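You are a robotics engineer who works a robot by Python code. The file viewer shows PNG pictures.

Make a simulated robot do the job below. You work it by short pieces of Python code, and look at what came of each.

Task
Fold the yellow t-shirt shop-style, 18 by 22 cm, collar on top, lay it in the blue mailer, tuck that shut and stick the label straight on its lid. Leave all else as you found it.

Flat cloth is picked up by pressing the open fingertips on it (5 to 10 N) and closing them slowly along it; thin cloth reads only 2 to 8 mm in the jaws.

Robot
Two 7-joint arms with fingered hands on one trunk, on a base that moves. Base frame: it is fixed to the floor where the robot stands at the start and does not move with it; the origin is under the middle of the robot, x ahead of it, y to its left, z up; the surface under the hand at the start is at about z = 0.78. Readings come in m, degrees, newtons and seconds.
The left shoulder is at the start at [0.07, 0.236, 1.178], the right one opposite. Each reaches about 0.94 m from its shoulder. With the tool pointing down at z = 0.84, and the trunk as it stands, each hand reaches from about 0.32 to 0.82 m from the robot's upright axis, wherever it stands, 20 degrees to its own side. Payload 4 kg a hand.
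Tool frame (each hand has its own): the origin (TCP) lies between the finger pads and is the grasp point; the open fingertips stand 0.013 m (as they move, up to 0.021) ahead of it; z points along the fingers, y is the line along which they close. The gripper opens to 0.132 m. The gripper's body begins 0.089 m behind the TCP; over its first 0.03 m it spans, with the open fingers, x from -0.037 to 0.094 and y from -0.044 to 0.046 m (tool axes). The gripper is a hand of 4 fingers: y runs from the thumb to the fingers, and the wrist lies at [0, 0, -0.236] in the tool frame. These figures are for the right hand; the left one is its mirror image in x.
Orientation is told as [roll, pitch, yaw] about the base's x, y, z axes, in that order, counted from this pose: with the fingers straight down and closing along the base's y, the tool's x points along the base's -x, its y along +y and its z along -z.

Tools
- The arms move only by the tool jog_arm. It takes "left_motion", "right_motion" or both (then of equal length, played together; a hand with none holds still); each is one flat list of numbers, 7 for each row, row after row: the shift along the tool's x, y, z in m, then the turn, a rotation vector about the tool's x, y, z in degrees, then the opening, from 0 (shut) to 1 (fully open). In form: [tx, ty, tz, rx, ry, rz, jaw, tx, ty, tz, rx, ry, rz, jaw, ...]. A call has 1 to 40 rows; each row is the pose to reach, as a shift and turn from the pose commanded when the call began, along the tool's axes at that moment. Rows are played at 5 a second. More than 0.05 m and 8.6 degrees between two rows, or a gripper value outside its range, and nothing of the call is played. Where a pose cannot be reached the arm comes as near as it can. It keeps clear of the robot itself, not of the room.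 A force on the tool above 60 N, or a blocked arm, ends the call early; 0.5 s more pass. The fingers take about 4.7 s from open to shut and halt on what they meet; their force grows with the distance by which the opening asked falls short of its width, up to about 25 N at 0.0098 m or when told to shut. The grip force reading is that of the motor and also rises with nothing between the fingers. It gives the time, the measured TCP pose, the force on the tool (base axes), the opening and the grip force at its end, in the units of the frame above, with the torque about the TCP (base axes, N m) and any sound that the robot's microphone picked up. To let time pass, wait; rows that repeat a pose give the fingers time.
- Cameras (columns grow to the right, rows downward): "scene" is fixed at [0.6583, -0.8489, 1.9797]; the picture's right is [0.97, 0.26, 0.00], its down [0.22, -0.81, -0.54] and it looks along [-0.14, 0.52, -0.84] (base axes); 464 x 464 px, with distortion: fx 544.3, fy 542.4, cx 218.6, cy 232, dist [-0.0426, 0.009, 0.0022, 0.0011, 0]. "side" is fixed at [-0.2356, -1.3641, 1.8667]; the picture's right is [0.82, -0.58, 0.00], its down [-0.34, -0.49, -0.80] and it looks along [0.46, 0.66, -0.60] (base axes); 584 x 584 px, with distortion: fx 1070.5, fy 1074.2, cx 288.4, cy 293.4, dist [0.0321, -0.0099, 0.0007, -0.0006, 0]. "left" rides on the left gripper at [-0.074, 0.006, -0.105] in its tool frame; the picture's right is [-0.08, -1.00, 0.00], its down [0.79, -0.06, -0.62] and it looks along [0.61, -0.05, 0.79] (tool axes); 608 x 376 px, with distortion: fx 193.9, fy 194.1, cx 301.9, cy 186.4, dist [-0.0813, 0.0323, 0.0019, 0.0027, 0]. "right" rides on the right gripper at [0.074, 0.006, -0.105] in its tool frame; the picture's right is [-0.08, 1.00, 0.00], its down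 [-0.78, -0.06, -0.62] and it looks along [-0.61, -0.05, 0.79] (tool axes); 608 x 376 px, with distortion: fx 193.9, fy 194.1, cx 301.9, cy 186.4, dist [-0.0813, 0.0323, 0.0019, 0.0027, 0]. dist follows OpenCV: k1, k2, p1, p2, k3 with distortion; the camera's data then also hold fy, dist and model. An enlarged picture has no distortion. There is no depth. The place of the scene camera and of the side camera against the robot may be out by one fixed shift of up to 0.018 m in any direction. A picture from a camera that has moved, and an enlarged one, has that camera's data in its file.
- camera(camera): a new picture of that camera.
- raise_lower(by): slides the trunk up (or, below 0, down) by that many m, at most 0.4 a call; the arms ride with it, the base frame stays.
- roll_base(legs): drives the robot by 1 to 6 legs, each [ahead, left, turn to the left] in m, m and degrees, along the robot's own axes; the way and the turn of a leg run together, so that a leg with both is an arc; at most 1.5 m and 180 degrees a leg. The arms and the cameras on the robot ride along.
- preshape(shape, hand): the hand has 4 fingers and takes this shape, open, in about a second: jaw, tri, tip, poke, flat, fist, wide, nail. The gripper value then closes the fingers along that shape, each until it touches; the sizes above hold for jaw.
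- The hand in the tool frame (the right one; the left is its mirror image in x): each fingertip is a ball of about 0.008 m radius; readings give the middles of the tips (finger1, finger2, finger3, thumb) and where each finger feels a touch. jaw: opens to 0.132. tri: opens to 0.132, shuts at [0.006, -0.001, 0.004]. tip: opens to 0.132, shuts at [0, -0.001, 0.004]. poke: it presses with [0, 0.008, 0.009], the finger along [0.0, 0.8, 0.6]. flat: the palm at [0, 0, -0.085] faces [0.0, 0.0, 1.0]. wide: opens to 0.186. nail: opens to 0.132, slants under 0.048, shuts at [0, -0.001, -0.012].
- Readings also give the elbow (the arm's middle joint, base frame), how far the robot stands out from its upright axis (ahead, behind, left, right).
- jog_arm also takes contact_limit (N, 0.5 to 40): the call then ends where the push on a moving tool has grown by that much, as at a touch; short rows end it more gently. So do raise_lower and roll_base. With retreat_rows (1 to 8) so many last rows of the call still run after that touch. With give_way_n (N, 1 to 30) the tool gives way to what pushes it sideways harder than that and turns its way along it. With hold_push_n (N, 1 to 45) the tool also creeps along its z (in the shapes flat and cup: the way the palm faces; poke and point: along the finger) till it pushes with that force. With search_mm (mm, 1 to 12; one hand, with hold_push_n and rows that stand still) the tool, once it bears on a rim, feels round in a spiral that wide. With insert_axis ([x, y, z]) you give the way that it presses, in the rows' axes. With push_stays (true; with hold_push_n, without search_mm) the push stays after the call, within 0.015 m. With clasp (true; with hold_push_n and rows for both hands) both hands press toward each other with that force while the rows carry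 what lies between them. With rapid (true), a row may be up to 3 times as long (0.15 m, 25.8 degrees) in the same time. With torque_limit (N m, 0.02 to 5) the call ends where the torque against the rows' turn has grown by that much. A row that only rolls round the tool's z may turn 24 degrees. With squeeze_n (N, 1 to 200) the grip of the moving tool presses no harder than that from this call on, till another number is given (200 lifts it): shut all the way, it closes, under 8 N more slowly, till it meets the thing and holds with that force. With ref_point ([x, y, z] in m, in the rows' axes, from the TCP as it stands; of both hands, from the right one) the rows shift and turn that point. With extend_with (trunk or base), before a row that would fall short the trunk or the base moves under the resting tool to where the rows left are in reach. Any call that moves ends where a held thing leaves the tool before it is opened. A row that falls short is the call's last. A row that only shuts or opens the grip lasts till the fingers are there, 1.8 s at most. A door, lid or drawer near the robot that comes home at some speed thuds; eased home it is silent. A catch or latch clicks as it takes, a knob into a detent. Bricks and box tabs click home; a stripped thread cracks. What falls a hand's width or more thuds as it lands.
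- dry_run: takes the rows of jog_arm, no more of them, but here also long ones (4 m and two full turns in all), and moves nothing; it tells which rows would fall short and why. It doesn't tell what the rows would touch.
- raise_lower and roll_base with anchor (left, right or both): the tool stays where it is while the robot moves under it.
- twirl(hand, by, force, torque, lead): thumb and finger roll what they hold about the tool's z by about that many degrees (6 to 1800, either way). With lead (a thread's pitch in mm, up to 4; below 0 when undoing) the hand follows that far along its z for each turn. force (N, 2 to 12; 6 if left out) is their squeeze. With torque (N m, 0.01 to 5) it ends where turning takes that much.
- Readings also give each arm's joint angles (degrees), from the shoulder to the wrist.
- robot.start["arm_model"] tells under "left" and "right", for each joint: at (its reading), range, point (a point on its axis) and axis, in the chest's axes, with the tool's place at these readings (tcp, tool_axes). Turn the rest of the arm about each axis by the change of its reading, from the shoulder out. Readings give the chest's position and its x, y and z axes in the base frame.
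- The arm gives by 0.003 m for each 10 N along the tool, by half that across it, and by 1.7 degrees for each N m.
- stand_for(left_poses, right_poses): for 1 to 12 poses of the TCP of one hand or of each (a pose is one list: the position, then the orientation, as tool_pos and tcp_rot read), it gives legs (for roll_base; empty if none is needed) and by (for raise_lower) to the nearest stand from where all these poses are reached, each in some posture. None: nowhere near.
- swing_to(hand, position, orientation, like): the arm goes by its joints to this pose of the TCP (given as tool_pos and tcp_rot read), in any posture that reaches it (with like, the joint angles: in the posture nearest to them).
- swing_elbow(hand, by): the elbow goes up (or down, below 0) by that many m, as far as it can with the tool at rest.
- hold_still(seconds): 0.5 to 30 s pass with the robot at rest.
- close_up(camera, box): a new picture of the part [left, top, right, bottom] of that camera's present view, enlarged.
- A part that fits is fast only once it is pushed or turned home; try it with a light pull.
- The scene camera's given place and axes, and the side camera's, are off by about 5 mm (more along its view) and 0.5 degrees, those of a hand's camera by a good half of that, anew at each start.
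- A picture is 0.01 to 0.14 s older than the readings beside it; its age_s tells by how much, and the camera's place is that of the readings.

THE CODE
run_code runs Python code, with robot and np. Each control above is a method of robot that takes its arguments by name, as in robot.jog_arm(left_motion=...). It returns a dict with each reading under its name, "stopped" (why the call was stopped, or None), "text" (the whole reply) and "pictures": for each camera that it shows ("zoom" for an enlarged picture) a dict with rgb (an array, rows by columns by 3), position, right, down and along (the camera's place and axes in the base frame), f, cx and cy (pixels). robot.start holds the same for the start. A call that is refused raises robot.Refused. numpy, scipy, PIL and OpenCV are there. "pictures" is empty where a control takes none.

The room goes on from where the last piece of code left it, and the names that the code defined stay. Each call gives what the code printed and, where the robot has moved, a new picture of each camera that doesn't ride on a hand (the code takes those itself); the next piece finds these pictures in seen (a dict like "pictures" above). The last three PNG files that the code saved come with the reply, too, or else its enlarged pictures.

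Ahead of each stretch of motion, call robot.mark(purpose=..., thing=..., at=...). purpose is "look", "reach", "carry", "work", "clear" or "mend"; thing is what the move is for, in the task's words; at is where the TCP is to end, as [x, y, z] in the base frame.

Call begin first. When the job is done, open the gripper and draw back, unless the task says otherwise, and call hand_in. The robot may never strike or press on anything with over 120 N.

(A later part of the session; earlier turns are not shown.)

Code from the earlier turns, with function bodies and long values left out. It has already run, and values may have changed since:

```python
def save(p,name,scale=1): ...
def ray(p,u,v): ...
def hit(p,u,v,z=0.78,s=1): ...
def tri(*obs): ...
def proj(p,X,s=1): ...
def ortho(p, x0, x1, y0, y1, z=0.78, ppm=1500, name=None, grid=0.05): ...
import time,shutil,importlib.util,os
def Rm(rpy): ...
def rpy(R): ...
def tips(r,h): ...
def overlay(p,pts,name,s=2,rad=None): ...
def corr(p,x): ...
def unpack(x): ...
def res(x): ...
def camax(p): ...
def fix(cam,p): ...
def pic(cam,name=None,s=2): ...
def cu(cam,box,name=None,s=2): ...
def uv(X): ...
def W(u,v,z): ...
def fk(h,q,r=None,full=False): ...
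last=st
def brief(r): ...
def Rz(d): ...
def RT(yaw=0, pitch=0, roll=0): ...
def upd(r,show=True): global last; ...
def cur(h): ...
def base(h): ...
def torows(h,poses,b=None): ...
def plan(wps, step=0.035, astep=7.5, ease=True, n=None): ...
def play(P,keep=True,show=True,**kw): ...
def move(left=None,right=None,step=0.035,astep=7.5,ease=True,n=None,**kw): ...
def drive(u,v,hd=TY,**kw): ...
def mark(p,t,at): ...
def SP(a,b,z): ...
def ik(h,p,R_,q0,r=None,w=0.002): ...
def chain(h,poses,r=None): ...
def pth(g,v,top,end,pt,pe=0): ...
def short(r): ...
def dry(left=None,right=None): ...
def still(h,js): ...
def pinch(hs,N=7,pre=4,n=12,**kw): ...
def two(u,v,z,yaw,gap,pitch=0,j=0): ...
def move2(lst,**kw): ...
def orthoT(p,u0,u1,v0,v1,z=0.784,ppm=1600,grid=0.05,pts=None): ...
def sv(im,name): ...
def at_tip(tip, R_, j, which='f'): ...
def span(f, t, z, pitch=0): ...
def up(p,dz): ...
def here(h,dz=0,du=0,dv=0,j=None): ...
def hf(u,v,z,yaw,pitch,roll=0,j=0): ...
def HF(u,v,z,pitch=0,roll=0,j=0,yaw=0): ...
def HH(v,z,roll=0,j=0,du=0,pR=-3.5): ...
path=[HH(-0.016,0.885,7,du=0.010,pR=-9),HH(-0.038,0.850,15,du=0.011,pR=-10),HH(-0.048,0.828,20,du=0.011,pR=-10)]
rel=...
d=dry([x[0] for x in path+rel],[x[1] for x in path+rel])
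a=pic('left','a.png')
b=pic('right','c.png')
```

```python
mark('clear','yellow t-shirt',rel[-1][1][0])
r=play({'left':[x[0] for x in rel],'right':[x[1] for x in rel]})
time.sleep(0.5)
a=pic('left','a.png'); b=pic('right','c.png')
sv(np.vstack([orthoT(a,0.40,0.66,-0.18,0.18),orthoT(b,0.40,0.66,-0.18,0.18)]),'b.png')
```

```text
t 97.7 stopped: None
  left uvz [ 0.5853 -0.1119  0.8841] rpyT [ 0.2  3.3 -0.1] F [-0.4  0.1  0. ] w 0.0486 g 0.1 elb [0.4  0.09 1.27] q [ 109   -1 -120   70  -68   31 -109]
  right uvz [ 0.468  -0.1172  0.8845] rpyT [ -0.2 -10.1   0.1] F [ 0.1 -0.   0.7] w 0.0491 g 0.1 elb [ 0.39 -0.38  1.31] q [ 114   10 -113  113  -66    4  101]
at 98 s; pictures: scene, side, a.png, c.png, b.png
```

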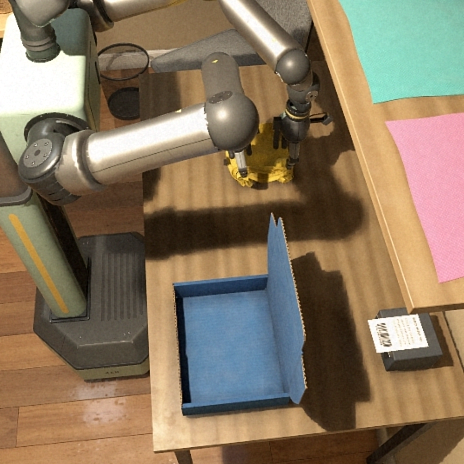

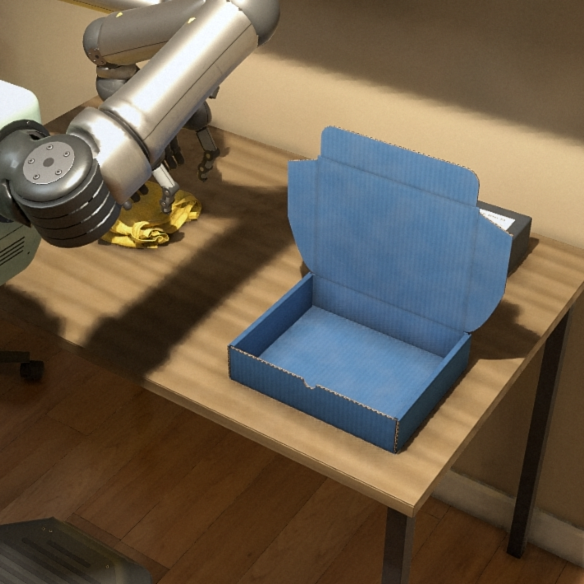

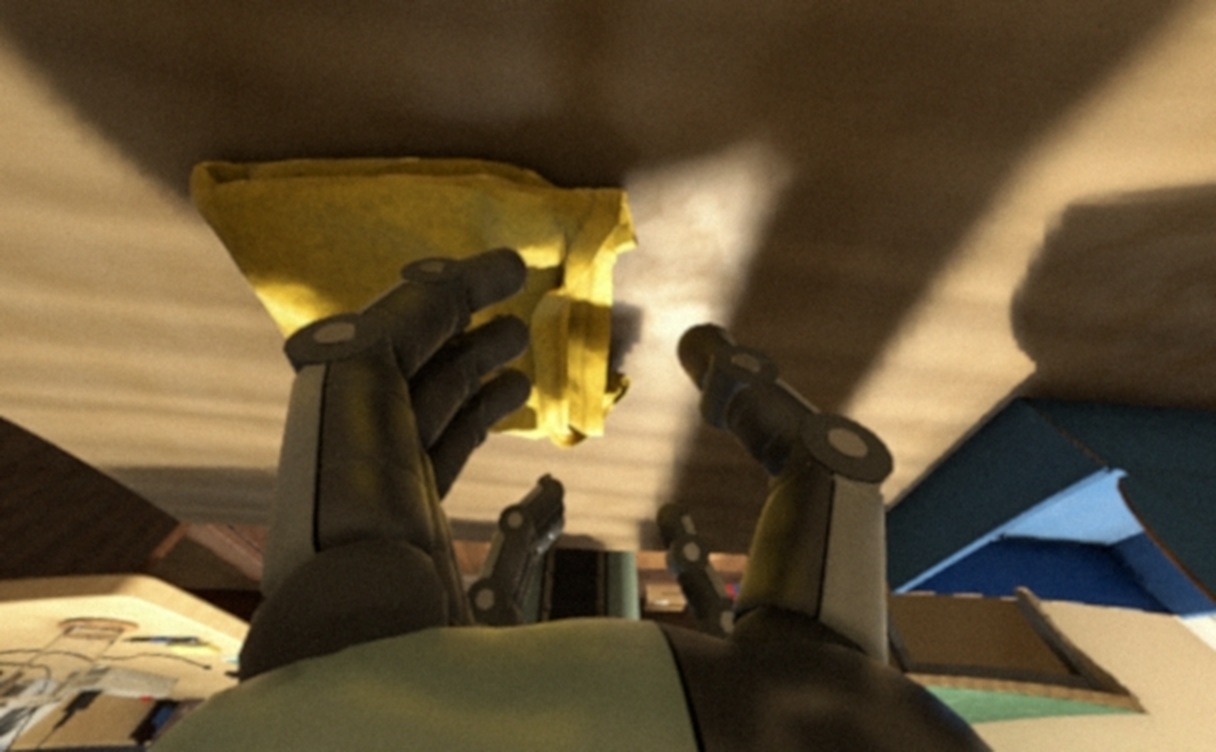

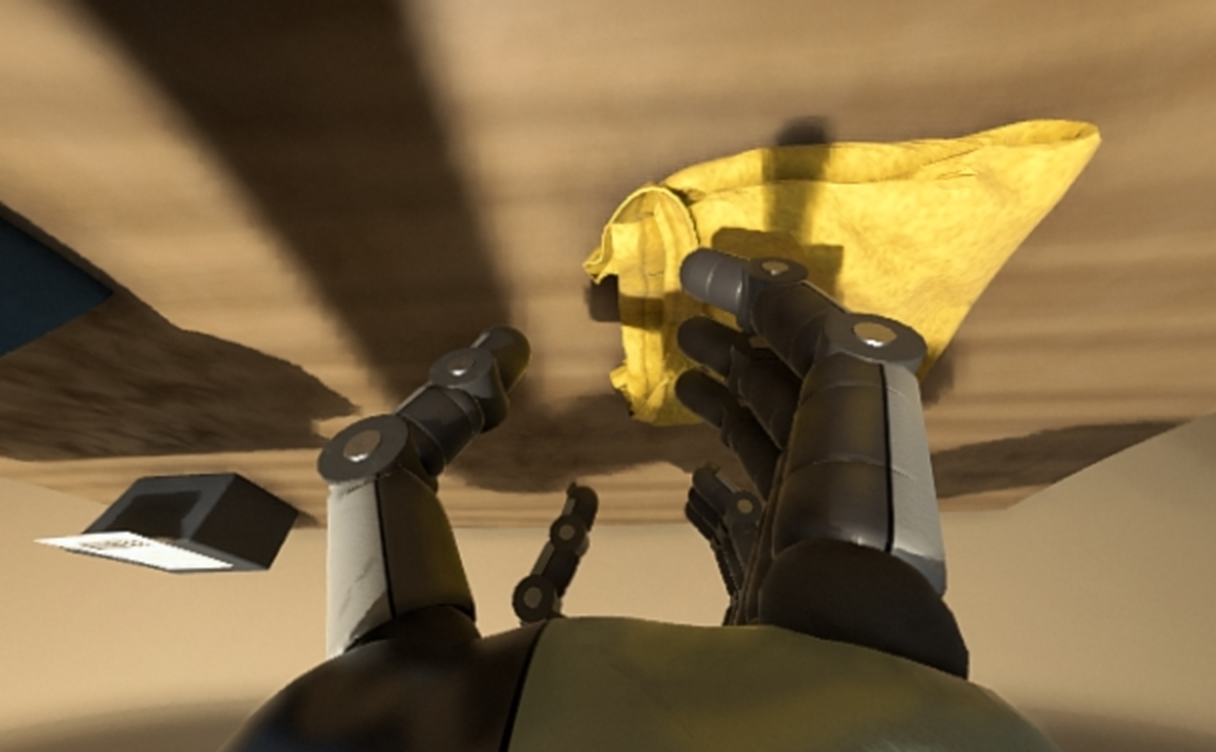

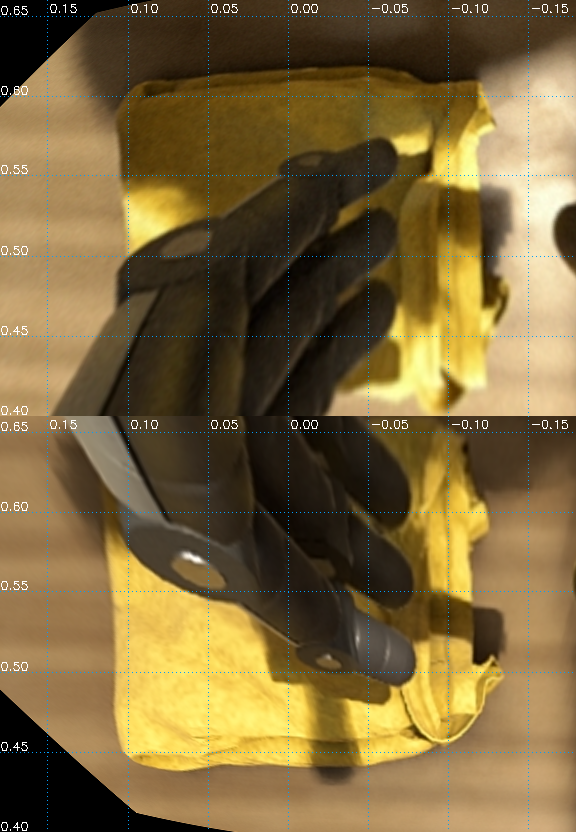

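```python
def H2(v,z,roll=0,j=0,uL=0.583,uR=0.466,pL=3.3,pR=-4): return HF(uL,v,z,pL,roll,j),HF(uR,v,z,pR,roll,j)
pre=[H2(0.02,0.882,-2,.38,pR=-6),H2(0.072,0.85,-4,.38)]
rest=[H2(0.072,0.795,-4),H2(0.075,0.90,0),H2(0.06,0.99,0,pR=-7),H2(-0.05,0.90,10,pR=-10),H2(-0.13,0.825,20,pR=-10),H2(-0.19,0.835,10,pR=-10),H2(-0.20,0.88,0,pR=-10)]
d=dry([x[0] for x in pre+rest],[x[1] for x in pre+rest])
mark('reach','yellow t-shirt',pre[-1][1][0])
d=dry([x[0] for x in pre+rest[:3]],[x[1] for x in pre+rest[:3]])
if 'every row' in d['text']:
    r=move2(pre)
    a=pic('left','a.png'); b=pic('right','c.png'); d=cu('scene',[190,80,320,210])
    sv(np.vstack([orthoT(d,0.40,0.66,-0.18,0.18,z=0.795),orthoT(a,0.40,0.66,-0.18,0.18,z=0.795,pts=tips(last,'left')),orthoT(b,0.40,0.66,-0.18,0.18,z=0.795,pts=tips(last,'right'))]),'b.png')
```

```text
left hand would fall short: row 7, 8 (row 7: joint 2, 5 at its end (1 is at the shoulder); short by 0.018 m and 2.0 degrees; the last pose is in reach with the trunk moved by -0.1 m; with extend_with the robot looks for a place fr
    every row is in reach
t 100.6 stopped: None
  left uvz [0.5826 0.0719 0.849 ] rpyT [-4.1  3.3 -0.2] F [-0.6 -0.3  0.2] w 0.0486 g 0.0 elb [0.38 0.26 1.26] q [ 108   27 -124   86  -64   22 -121]
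  right uvz [0.4661 0.0722 0.8501] rpyT [-4.1 -3.8  0.3] F [ 0.1 -0.1  0.6] w 0.0491 g 0.1 elb [ 0.38 -0.18  1.21] q [  98  -23 -103   65  -82    9   87]
at 101 s; pictures: scene, side, a.png, c.png, b.png
```

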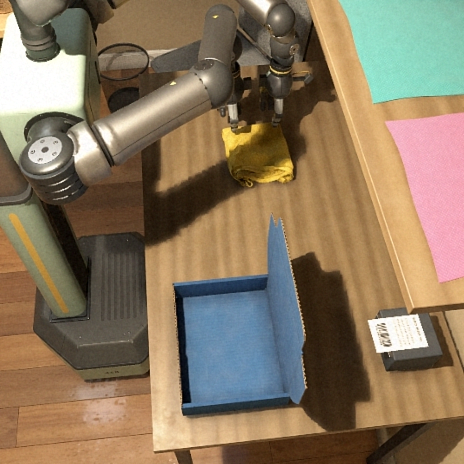

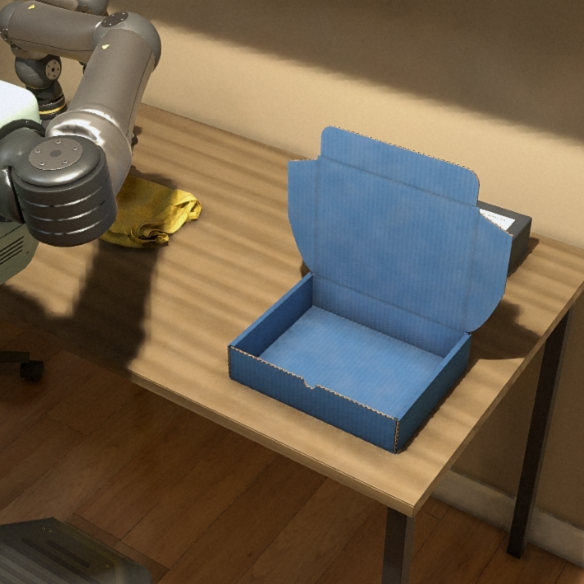

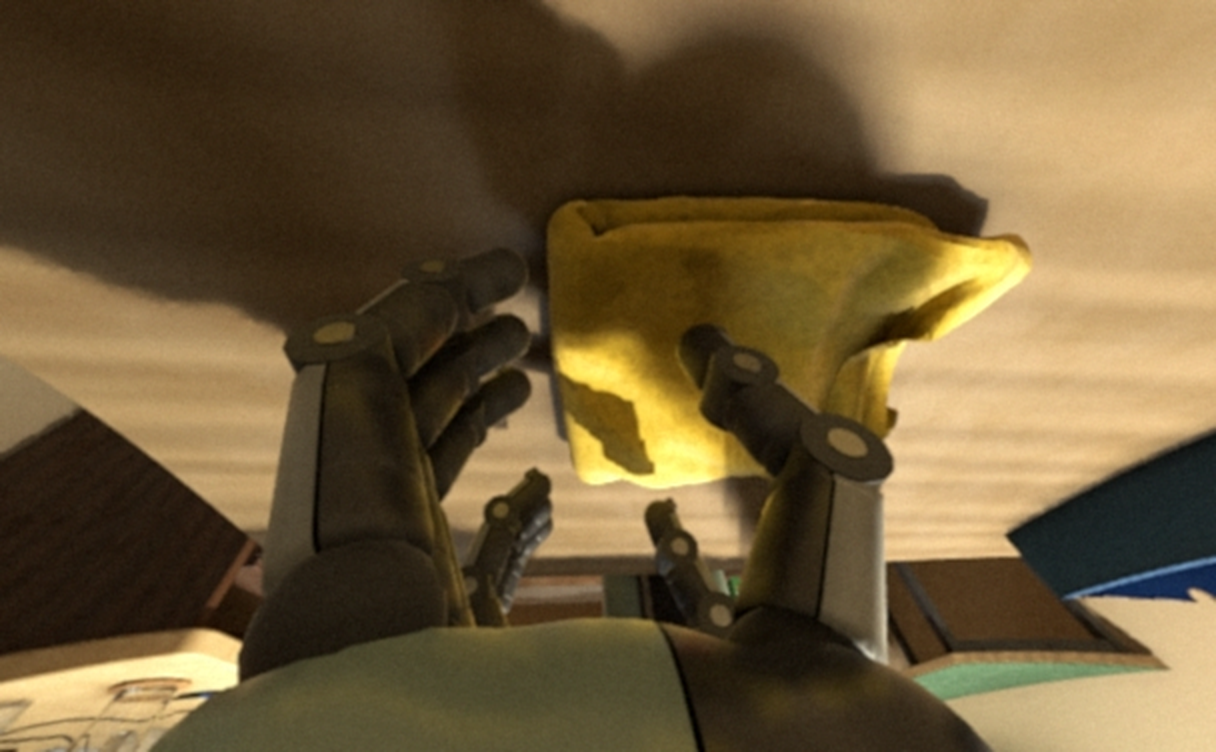

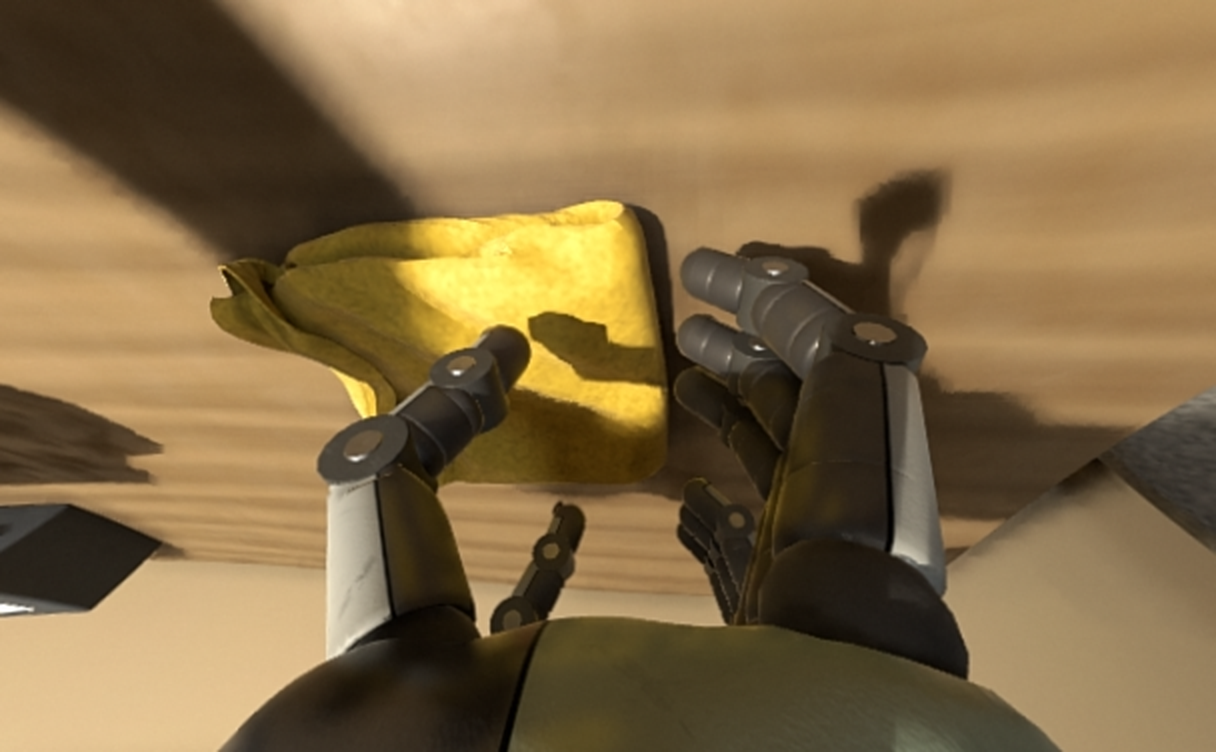

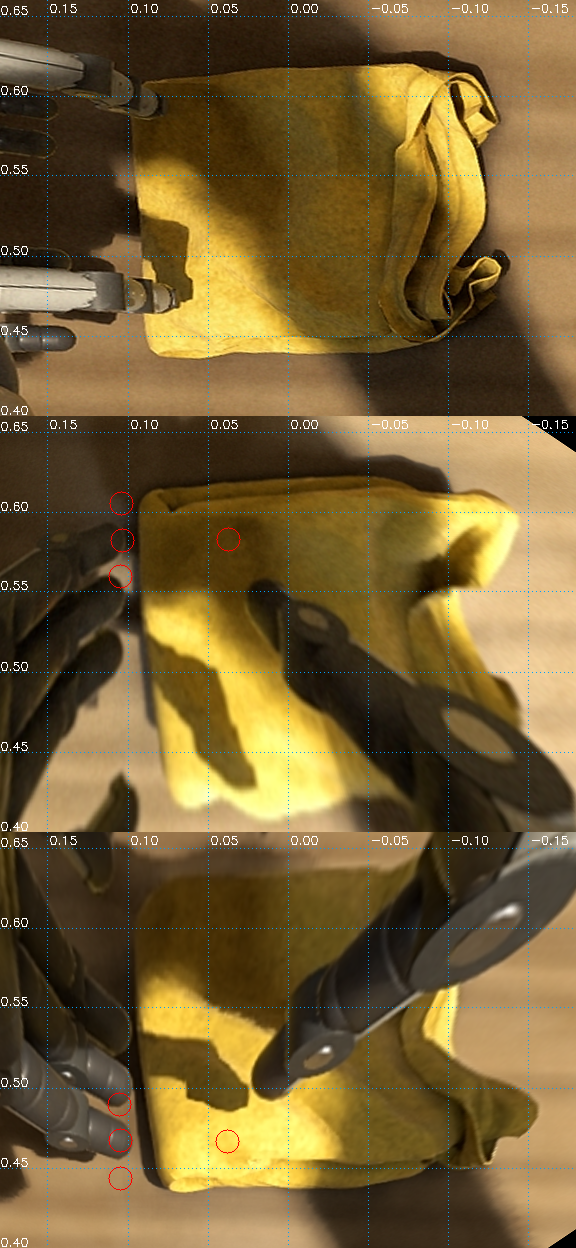

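```python
LL=[HF(0.583,0.070,0.804,3.3,-4,.38)]; RR=[HF(0.467,0.063,0.806,-3.8,-4,.38)]
r=move(LL,RR,step=0.014,ease=False)
mark('work','yellow t-shirt',W(0.43,0.075,0.985))
r=pinch(['left','right'],N=6,pre=4,n=9,squeeze_n=14)
print(r['left_fingertips'],r['right_fingertips'])
a=pic('left','a.png'); b=pic('right','c.png'); d0=cu('scene',[190,80,320,210],'b.png')
```

```text
t 102.0 stopped: None
  left uvz [0.5825 0.0703 0.8036] rpyT [-4.2  3.3 -0.2] F [-0.4 -0.3  0.4] w 0.0486 g 0.1 elb [0.39 0.26 1.23] q [ 104   26 -125   84  -60   20 -121]
  right uvz [0.4668 0.0633 0.8059] rpyT [-4.1 -3.9  0.4] F [0.  0.1 1. ] w 0.0491 g 0.0 elb [ 0.38 -0.18  1.2 ] q [  98  -23 -112   68  -74   12   91]
t 107.5 stopped: None
  left uvz [0.5829 0.0678 0.796 ] rpyT [-4.5  3.2 -0.3] F [-0.9 -2.2  7.2] w 0.0116 g 13.8 elb [0.39 0.25 1.23] q [ 103   26 -125   84  -60   19 -121]
  right uvz [0.4676 0.0621 0.799 ] rpyT [-4.3 -4.   0.3] F [ 0.2 -1.1  7.1] w 0.0138 g 13.8 elb [ 0.38 -0.18  1.2 ] q [  97  -23 -112   67  -73   11   90]
[[-0.0227, 0.0085, 0.004], [-0.0003, 0.0153, 0.0054], [0.0226, 0.0115, 0.0045], [0.0002, -0.0119, 0.0022]] [[0.0228, 0.0105, 0.0041], [0.0004, 0.015, 0.005], [-0.0231, 0.0126, 0.0047], [-0.0002, -0.0107, 0.0006]]
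at 108 s; pictures: scene, side, a.png, c.png, b.png
```

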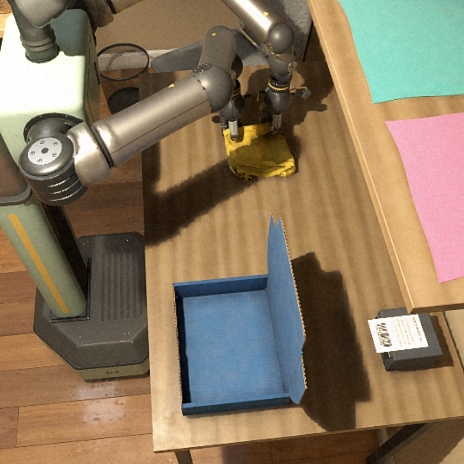

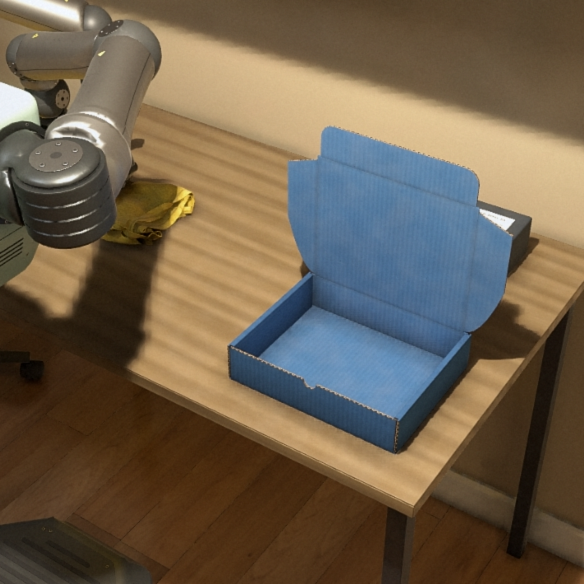

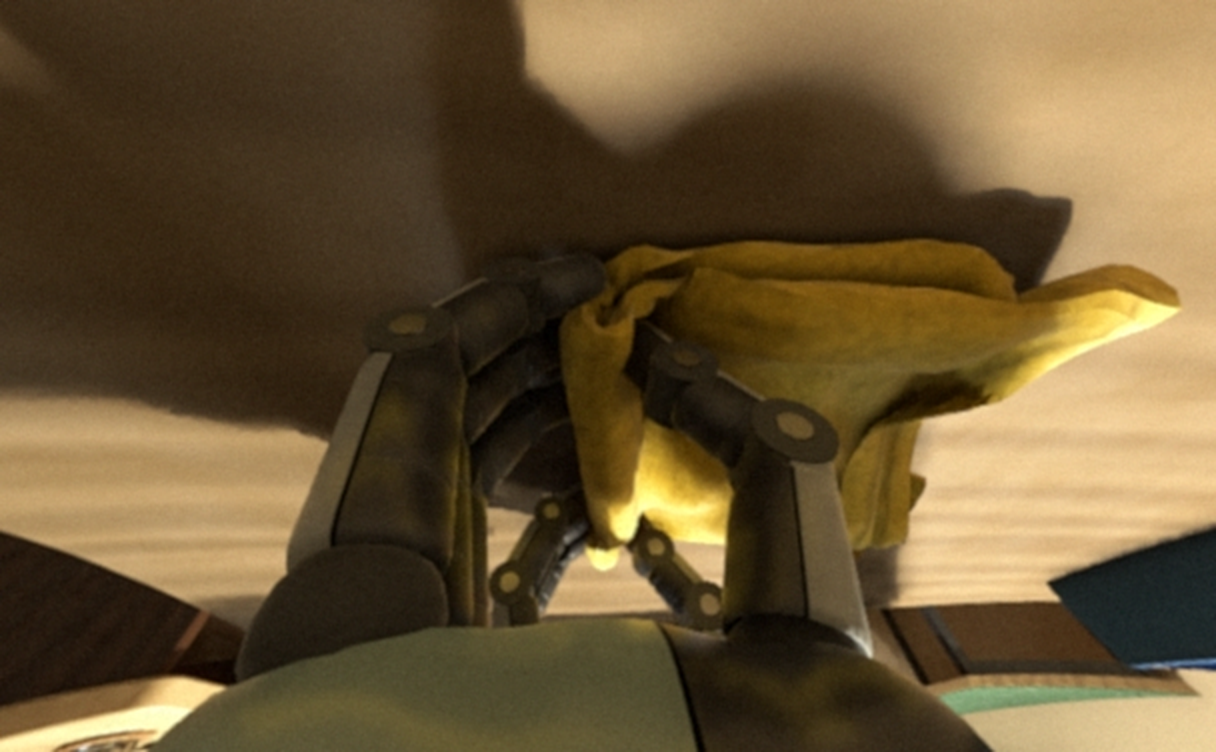

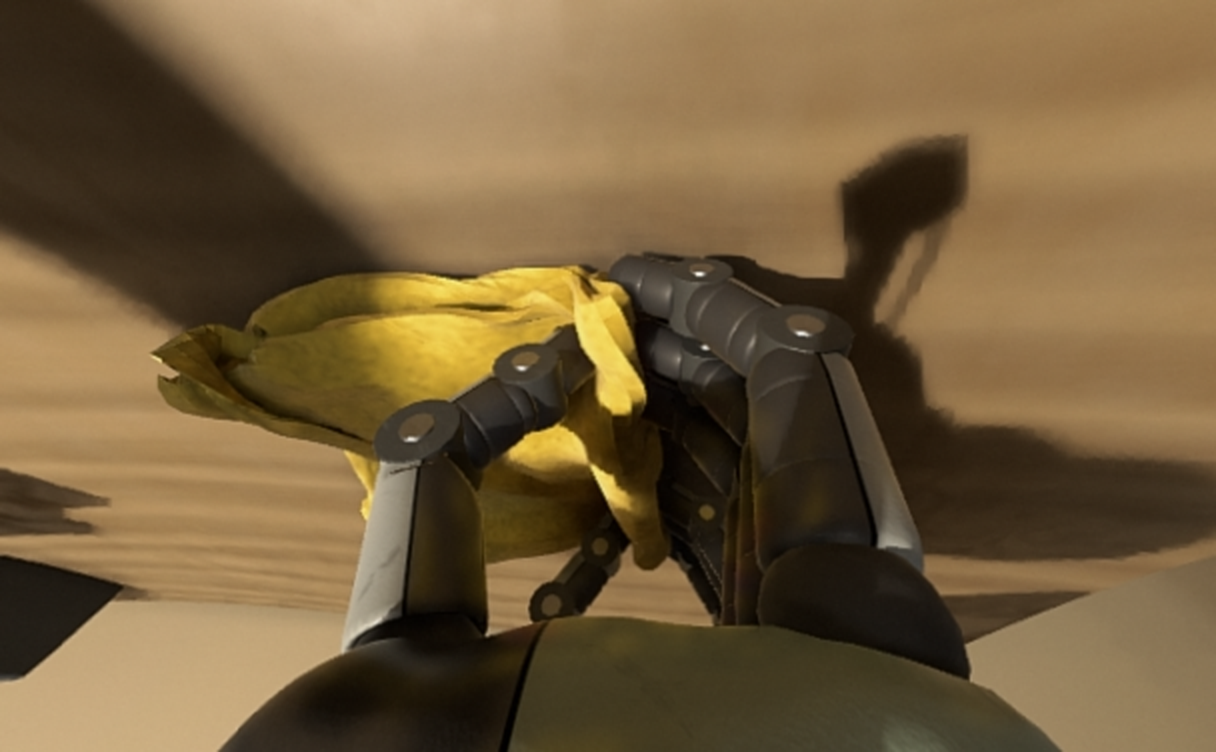

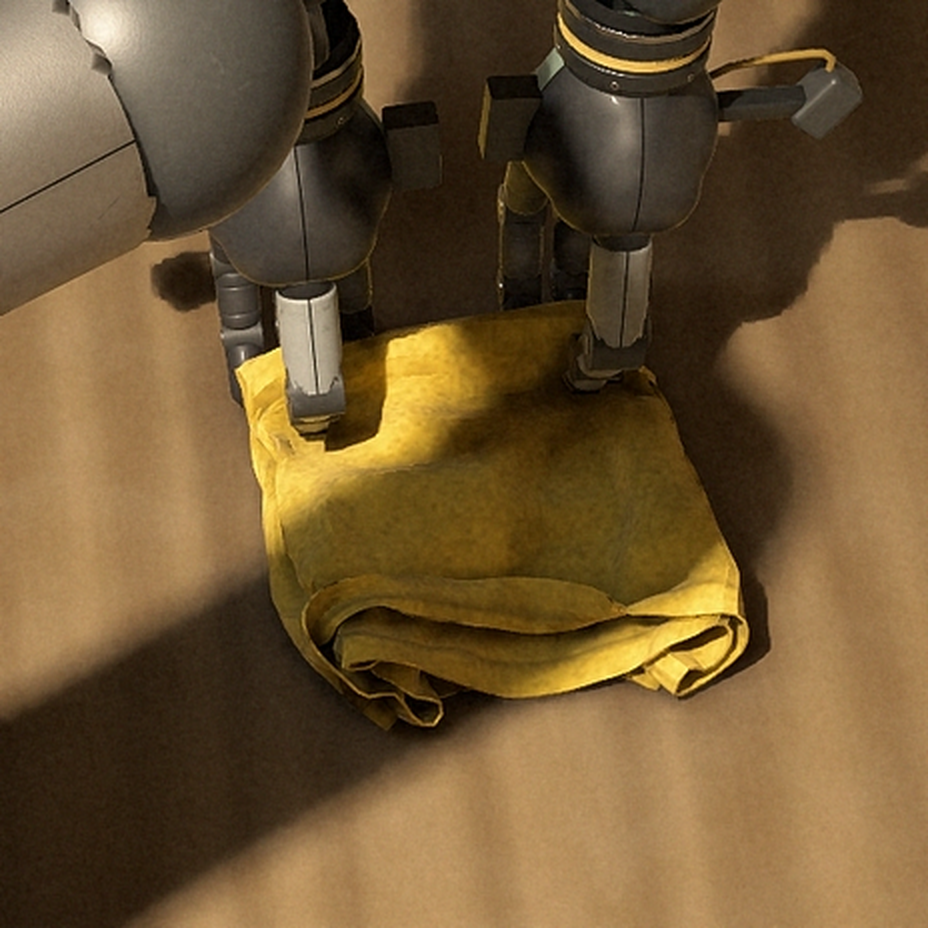

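```python
def H3(v,z,roll=0,j=0,du=0,pR=-4,pL=3.3,sk=0.003): return HF(0.583+du,v+sk,z,pL,roll,j),HF(0.4675+du,v-sk,z,pR,roll,j)
lift=[H3(0.065,0.82,-4),H3(0.066,0.90,-2,du=-0.012,pR=-6,sk=0.002),H3(0.07,0.985,0,du=-0.035,pR=-8,sk=0)]
lay=[H3(0.01,0.965,4,du=-0.04,pR=-9,sk=0),H3(-0.08,0.885,12,du=-0.04,pR=-10,sk=0),H3(-0.145,0.822,20,du=-0.04,pR=-10,sk=0),H3(-0.20,0.83,10,du=-0.04,pR=-10,sk=0)]
dry([x[0] for x in lift+lay],[x[1] for x in lift+lay])
d=dry([x[0] for x in lift],[x[1] for x in lift])
if 'every row' in d['text']: r=move2(lift,step=0.025)
a=pic('left','a.png'); b=pic('right','c.png'); d0=cu('scene',[180,60,320,200],'b.png')
```

```text
left hand would fall short: row 6, 7 (row 6: joint 2, 5 at its end (1 is at the shoulder); short by 0.009 m and 1.0 degrees; no clear posture reaches the last pose from here; it does with the base 0.0 m ahead and -0.1 to the left 
    every row is in reach
t 110.8 stopped: None
  left uvz [0.5479 0.0702 0.9818] rpyT [0.3 3.3 0.1] F [-0.7 -0.2 -0.1] w 0.01 g 13.8 elb [0.34 0.26 1.35] q [ 125   26 -123   95  -74   32 -116]
  right uvz [0.4321 0.0697 0.9831] rpyT [ 0.3 -7.6  0.2] F [ 0.4 -0.   0. ] w 0.0103 g 14.4 elb [ 0.34 -0.22  1.36] q [ 124  -16 -103   87  -70   27  105]
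at 112 s; pictures: scene, side, a.png, c.png, b.png
```

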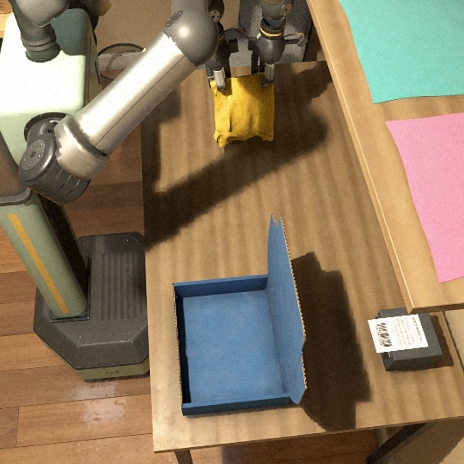

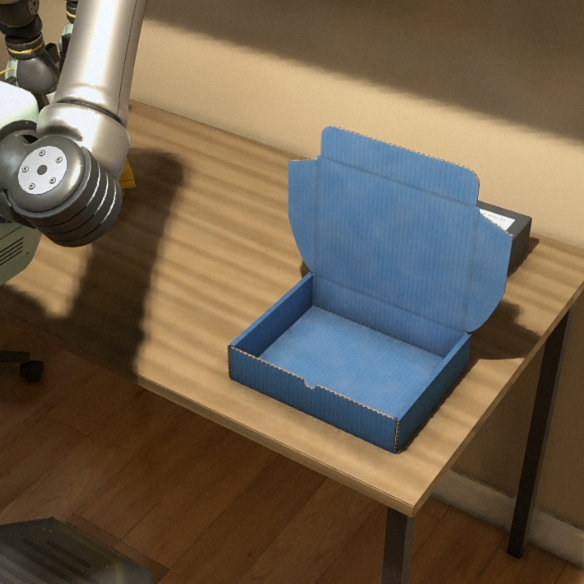

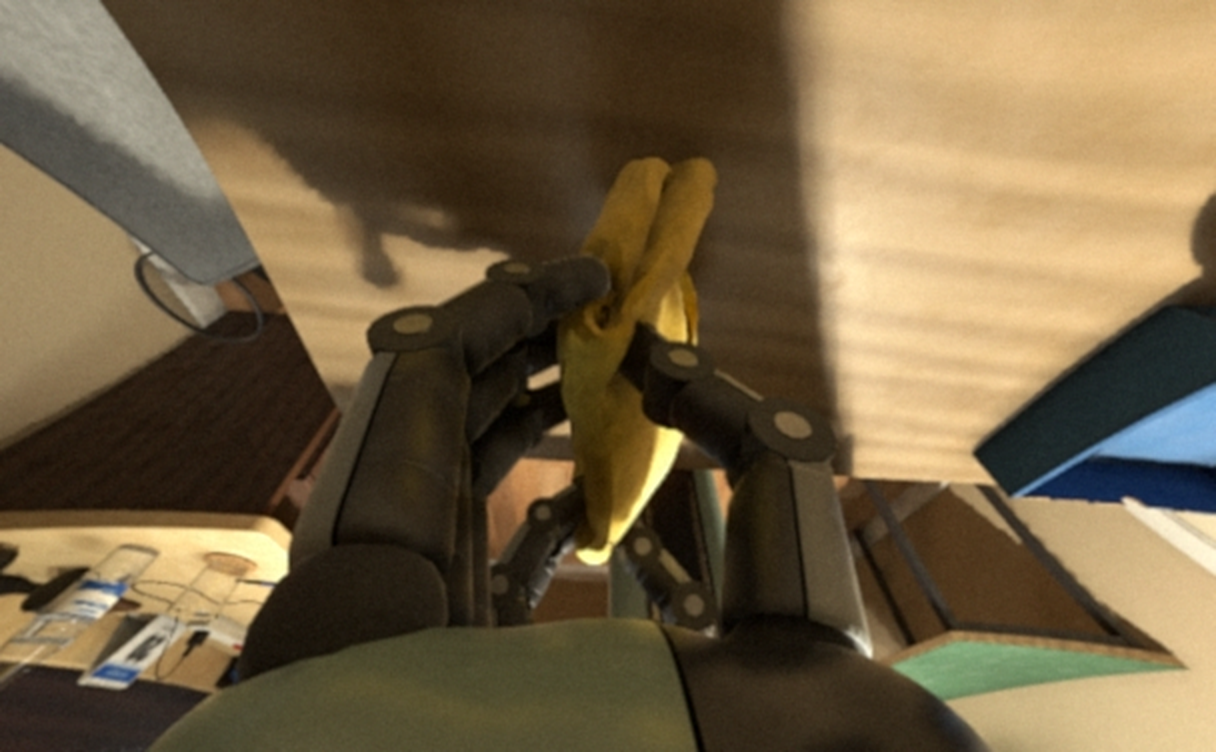

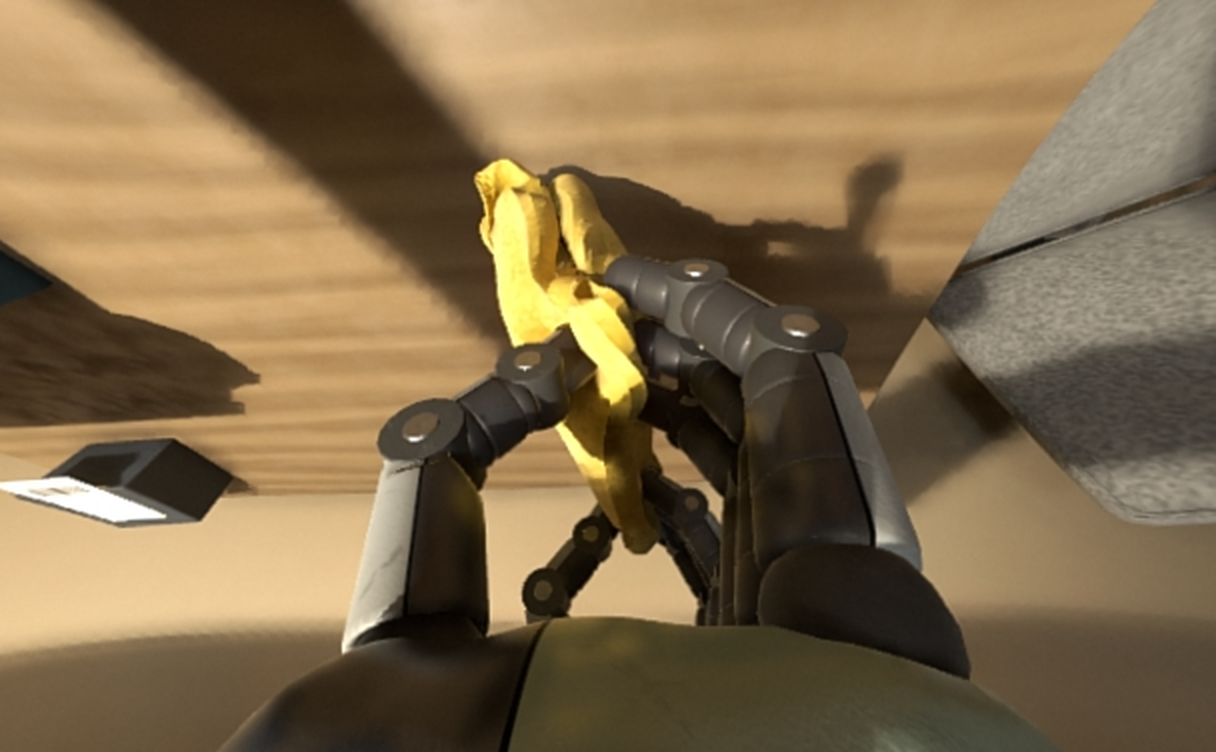

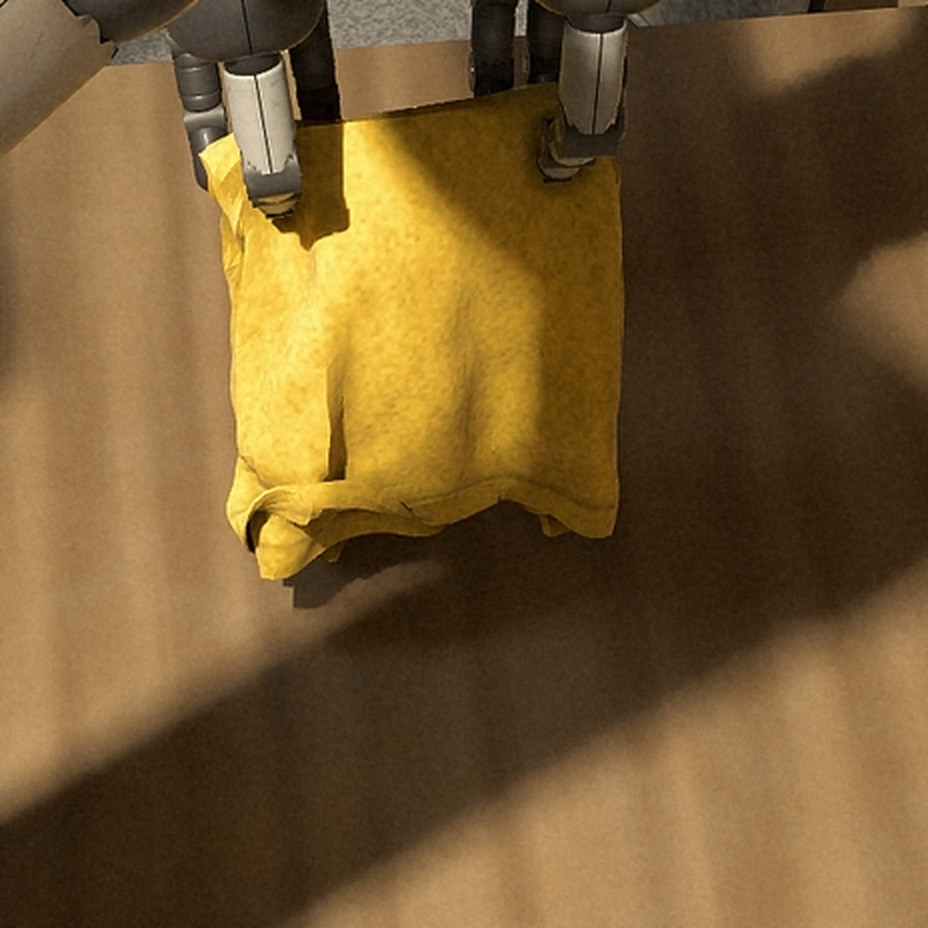

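```python
for n,o in dict(near=((d0,272,577,2),(b,483,235,2)),near2=((d0,228,505,2),(b,495,162,2)),far=((d0,612,535,2),(a,712,165,2))).items():
    X,e=tri(*o); print(n,uv(X),e)
sdp=fix('side',seen['side'])
X,e=tri((d0,612,535,2),(sdp,135,187,1)); print(uv(X),e)
for rl in (20,28):
  for dvb in (0,0.08,0.12):
    lay=[H3(0.05,0.975,rl*.8,du=-0.04,pR=-9,sk=0),H3(-0.0+dvb,0.955,rl,du=-0.04,pR=-9,sk=0),H3(-0.08+dvb,0.885,rl,du=-0.04,pR=-10,sk=0),H3(-0.15+dvb,0.822,20,du=-0.04,pR=-10,sk=0),H3(-0.205+dvb,0.83,10,du=-0.04,pR=-10,sk=0)]
    print(rl,dvb); dry([x[0] for x in lay],[x[1] for x in lay])
```

```text
near [ 0.4376 -0.015   0.8409] [0.0146, 0.0146]
near2 [0.4079 0.0092 0.8513] [0.0007, 0.0007]
far [0.5742 0.0052 0.8182] [0.0005, 0.0005]
[0.5742 0.0079 0.8162] [0.0006, 0.0006]
20 0
    left hand would fall short: row 4, 5 (row 4: joint 2, 5 at its end (1 is at the shoulder); short by 0.02 m and 0.0 degrees; no clear posture reaches the last pose from here; it does with the base 0.071 m ahead and -0.071 to the le
20 0.08
    every row is in reach
20 0.12
    every row is in reach
28 0
    left hand would fall short: row 3, 4, 5 (row 3: the arm would meet the robot's body; short by 0.012 m and 0.0 degrees; no clear posture reaches the last pose from here; it does with the base 0.071 m ahead and -0.071 to the left an
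28 0.08
    every row is in reach
28 0.12
    every row is in reach
at 112 s; pictures: scene, side
```

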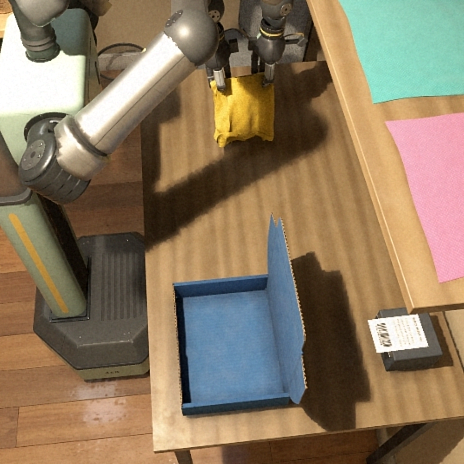

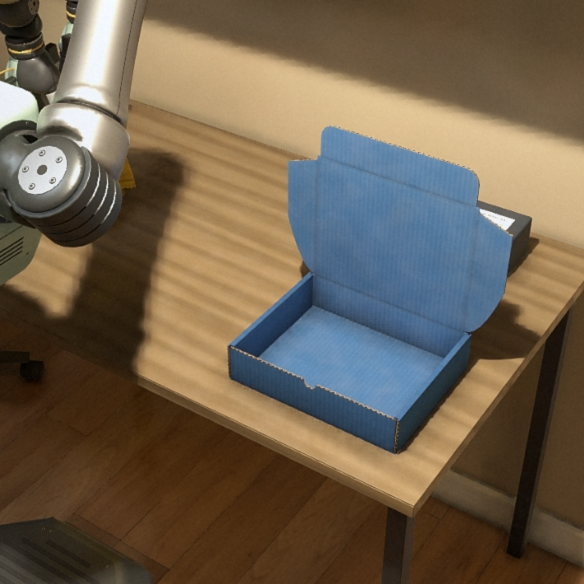

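```python
kw=dict(du=-0.04,sk=0)
p1_=[H3(0.068,0.98,16,pR=-9,**kw),H3(0.06,0.968,31,pR=-10,**kw)]
p2_=[H3(0.02,0.950,31,pR=-10,**kw),H3(-0.03,0.922,29,pR=-10,**kw),H3(-0.075,0.872,25,pR=-10,**kw),H3(-0.10,0.822,20,pR=-10,**kw),H3(-0.15,0.83,10,pR=-10,**kw)]
d=dry([x[0] for x in p1_+p2_],[x[1] for x in p1_+p2_])
if 'every row' in d['text']:
    r=move2(p1_,step=0.025,astep=5)
    a=pic('left','a.png'); b=pic('right','c.png')
```

```text
every row is in reach
t 113.9 stopped: None
  left uvz [0.5431 0.0589 0.9657] rpyT [31.4  2.8  1.8] F [-0.7  1.6 -1. ] w 0.0095 g 13.8 elb [0.35 0.06 1.37] q [ 129   -8 -143   88  -74   41 -109]
  right uvz [0.4272 0.0581 0.9664] rpyT [31.9 -8.5 -5.1] F [-0.4  1.3 -0.2] w 0.0092 g 13.5 elb [ 0.4  -0.38  1.29] q [ 110   11 -100  116  -48   -4  110]
at 115 s; pictures: scene, side, a.png, c.png
```

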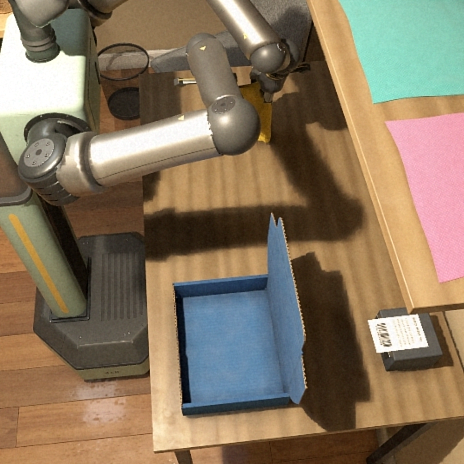

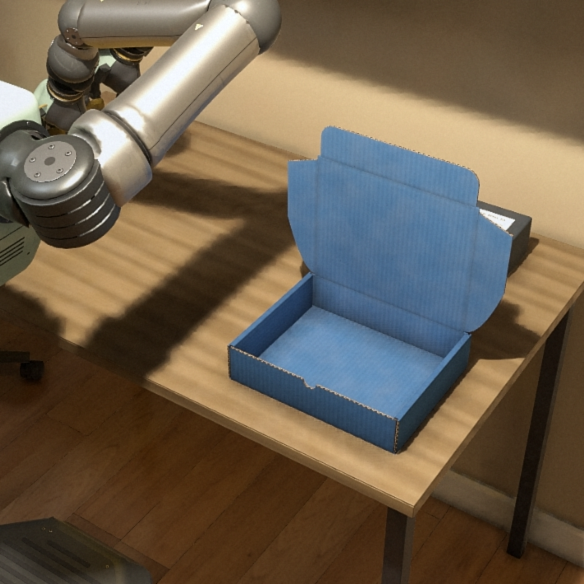

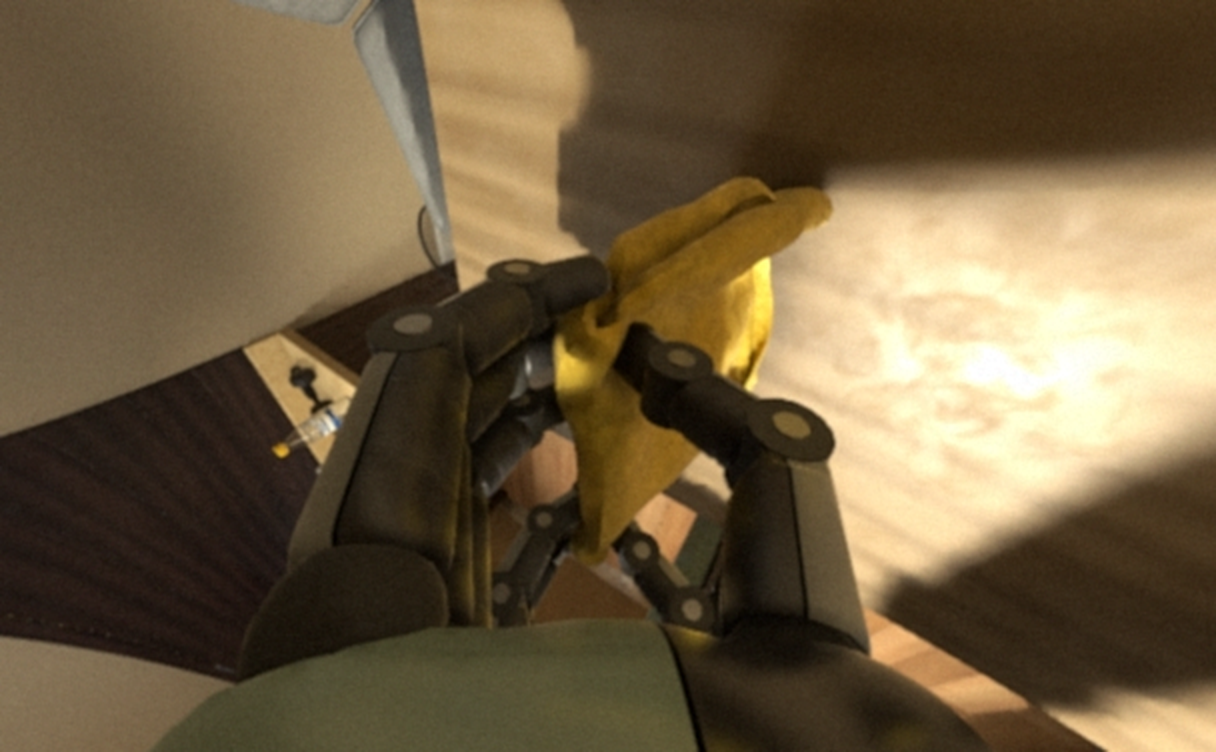

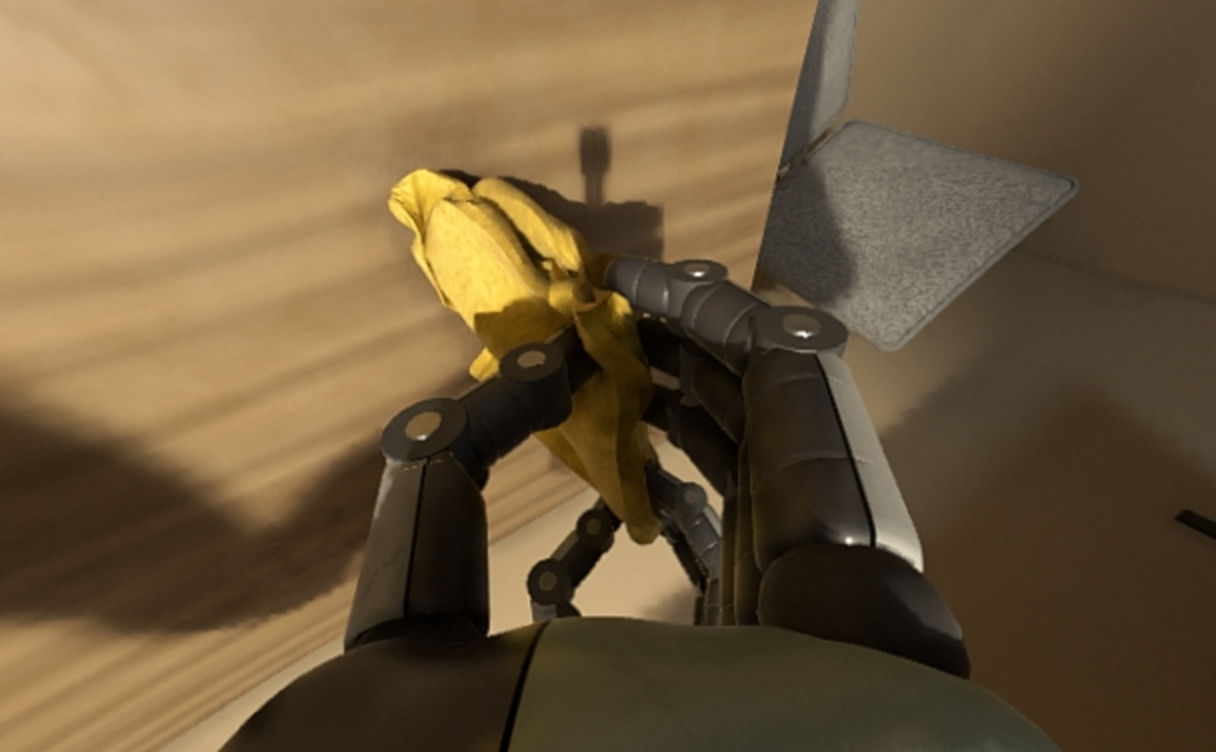

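```python
d0=cu('scene',[220,70,310,160],'b.png')
e1=cu('left',[330,60,450,160],'a.png',1.6); e2=cu('right',[170,60,290,160],'c.png',1.6)
for z in (0.785,0.80,0.815): print(z,uv(hit(a,830,205,z,2)),uv(hit(a,745,180,z,2)),uv(hit(b,395,195,z,2)),uv(hit(b,485,182,z,2)))
X,e=tri((fix('scene',seen['scene']),270,141,1),(a,830,205,2)); print(uv(X),e)
```

```text
0.785 [0.562  0.0127 0.785 ] [0.5641 0.0657 0.785 ] [0.4198 0.0221 0.785 ] [0.428  0.0764 0.785 ]
0.8 [0.5654 0.0126 0.8   ] [0.5673 0.0626 0.8   ] [0.415  0.0217 0.8   ] [0.4228 0.0728 0.8   ]
0.815 [0.5688 0.0124 0.815 ] [0.5706 0.0595 0.815 ] [0.4103 0.0212 0.815 ] [0.4175 0.0692 0.815 ]
[0.5677 0.0123 0.8086] [0.0004, 0.0004]
at 116 s; pictures: b.png, a.png, c.png
```

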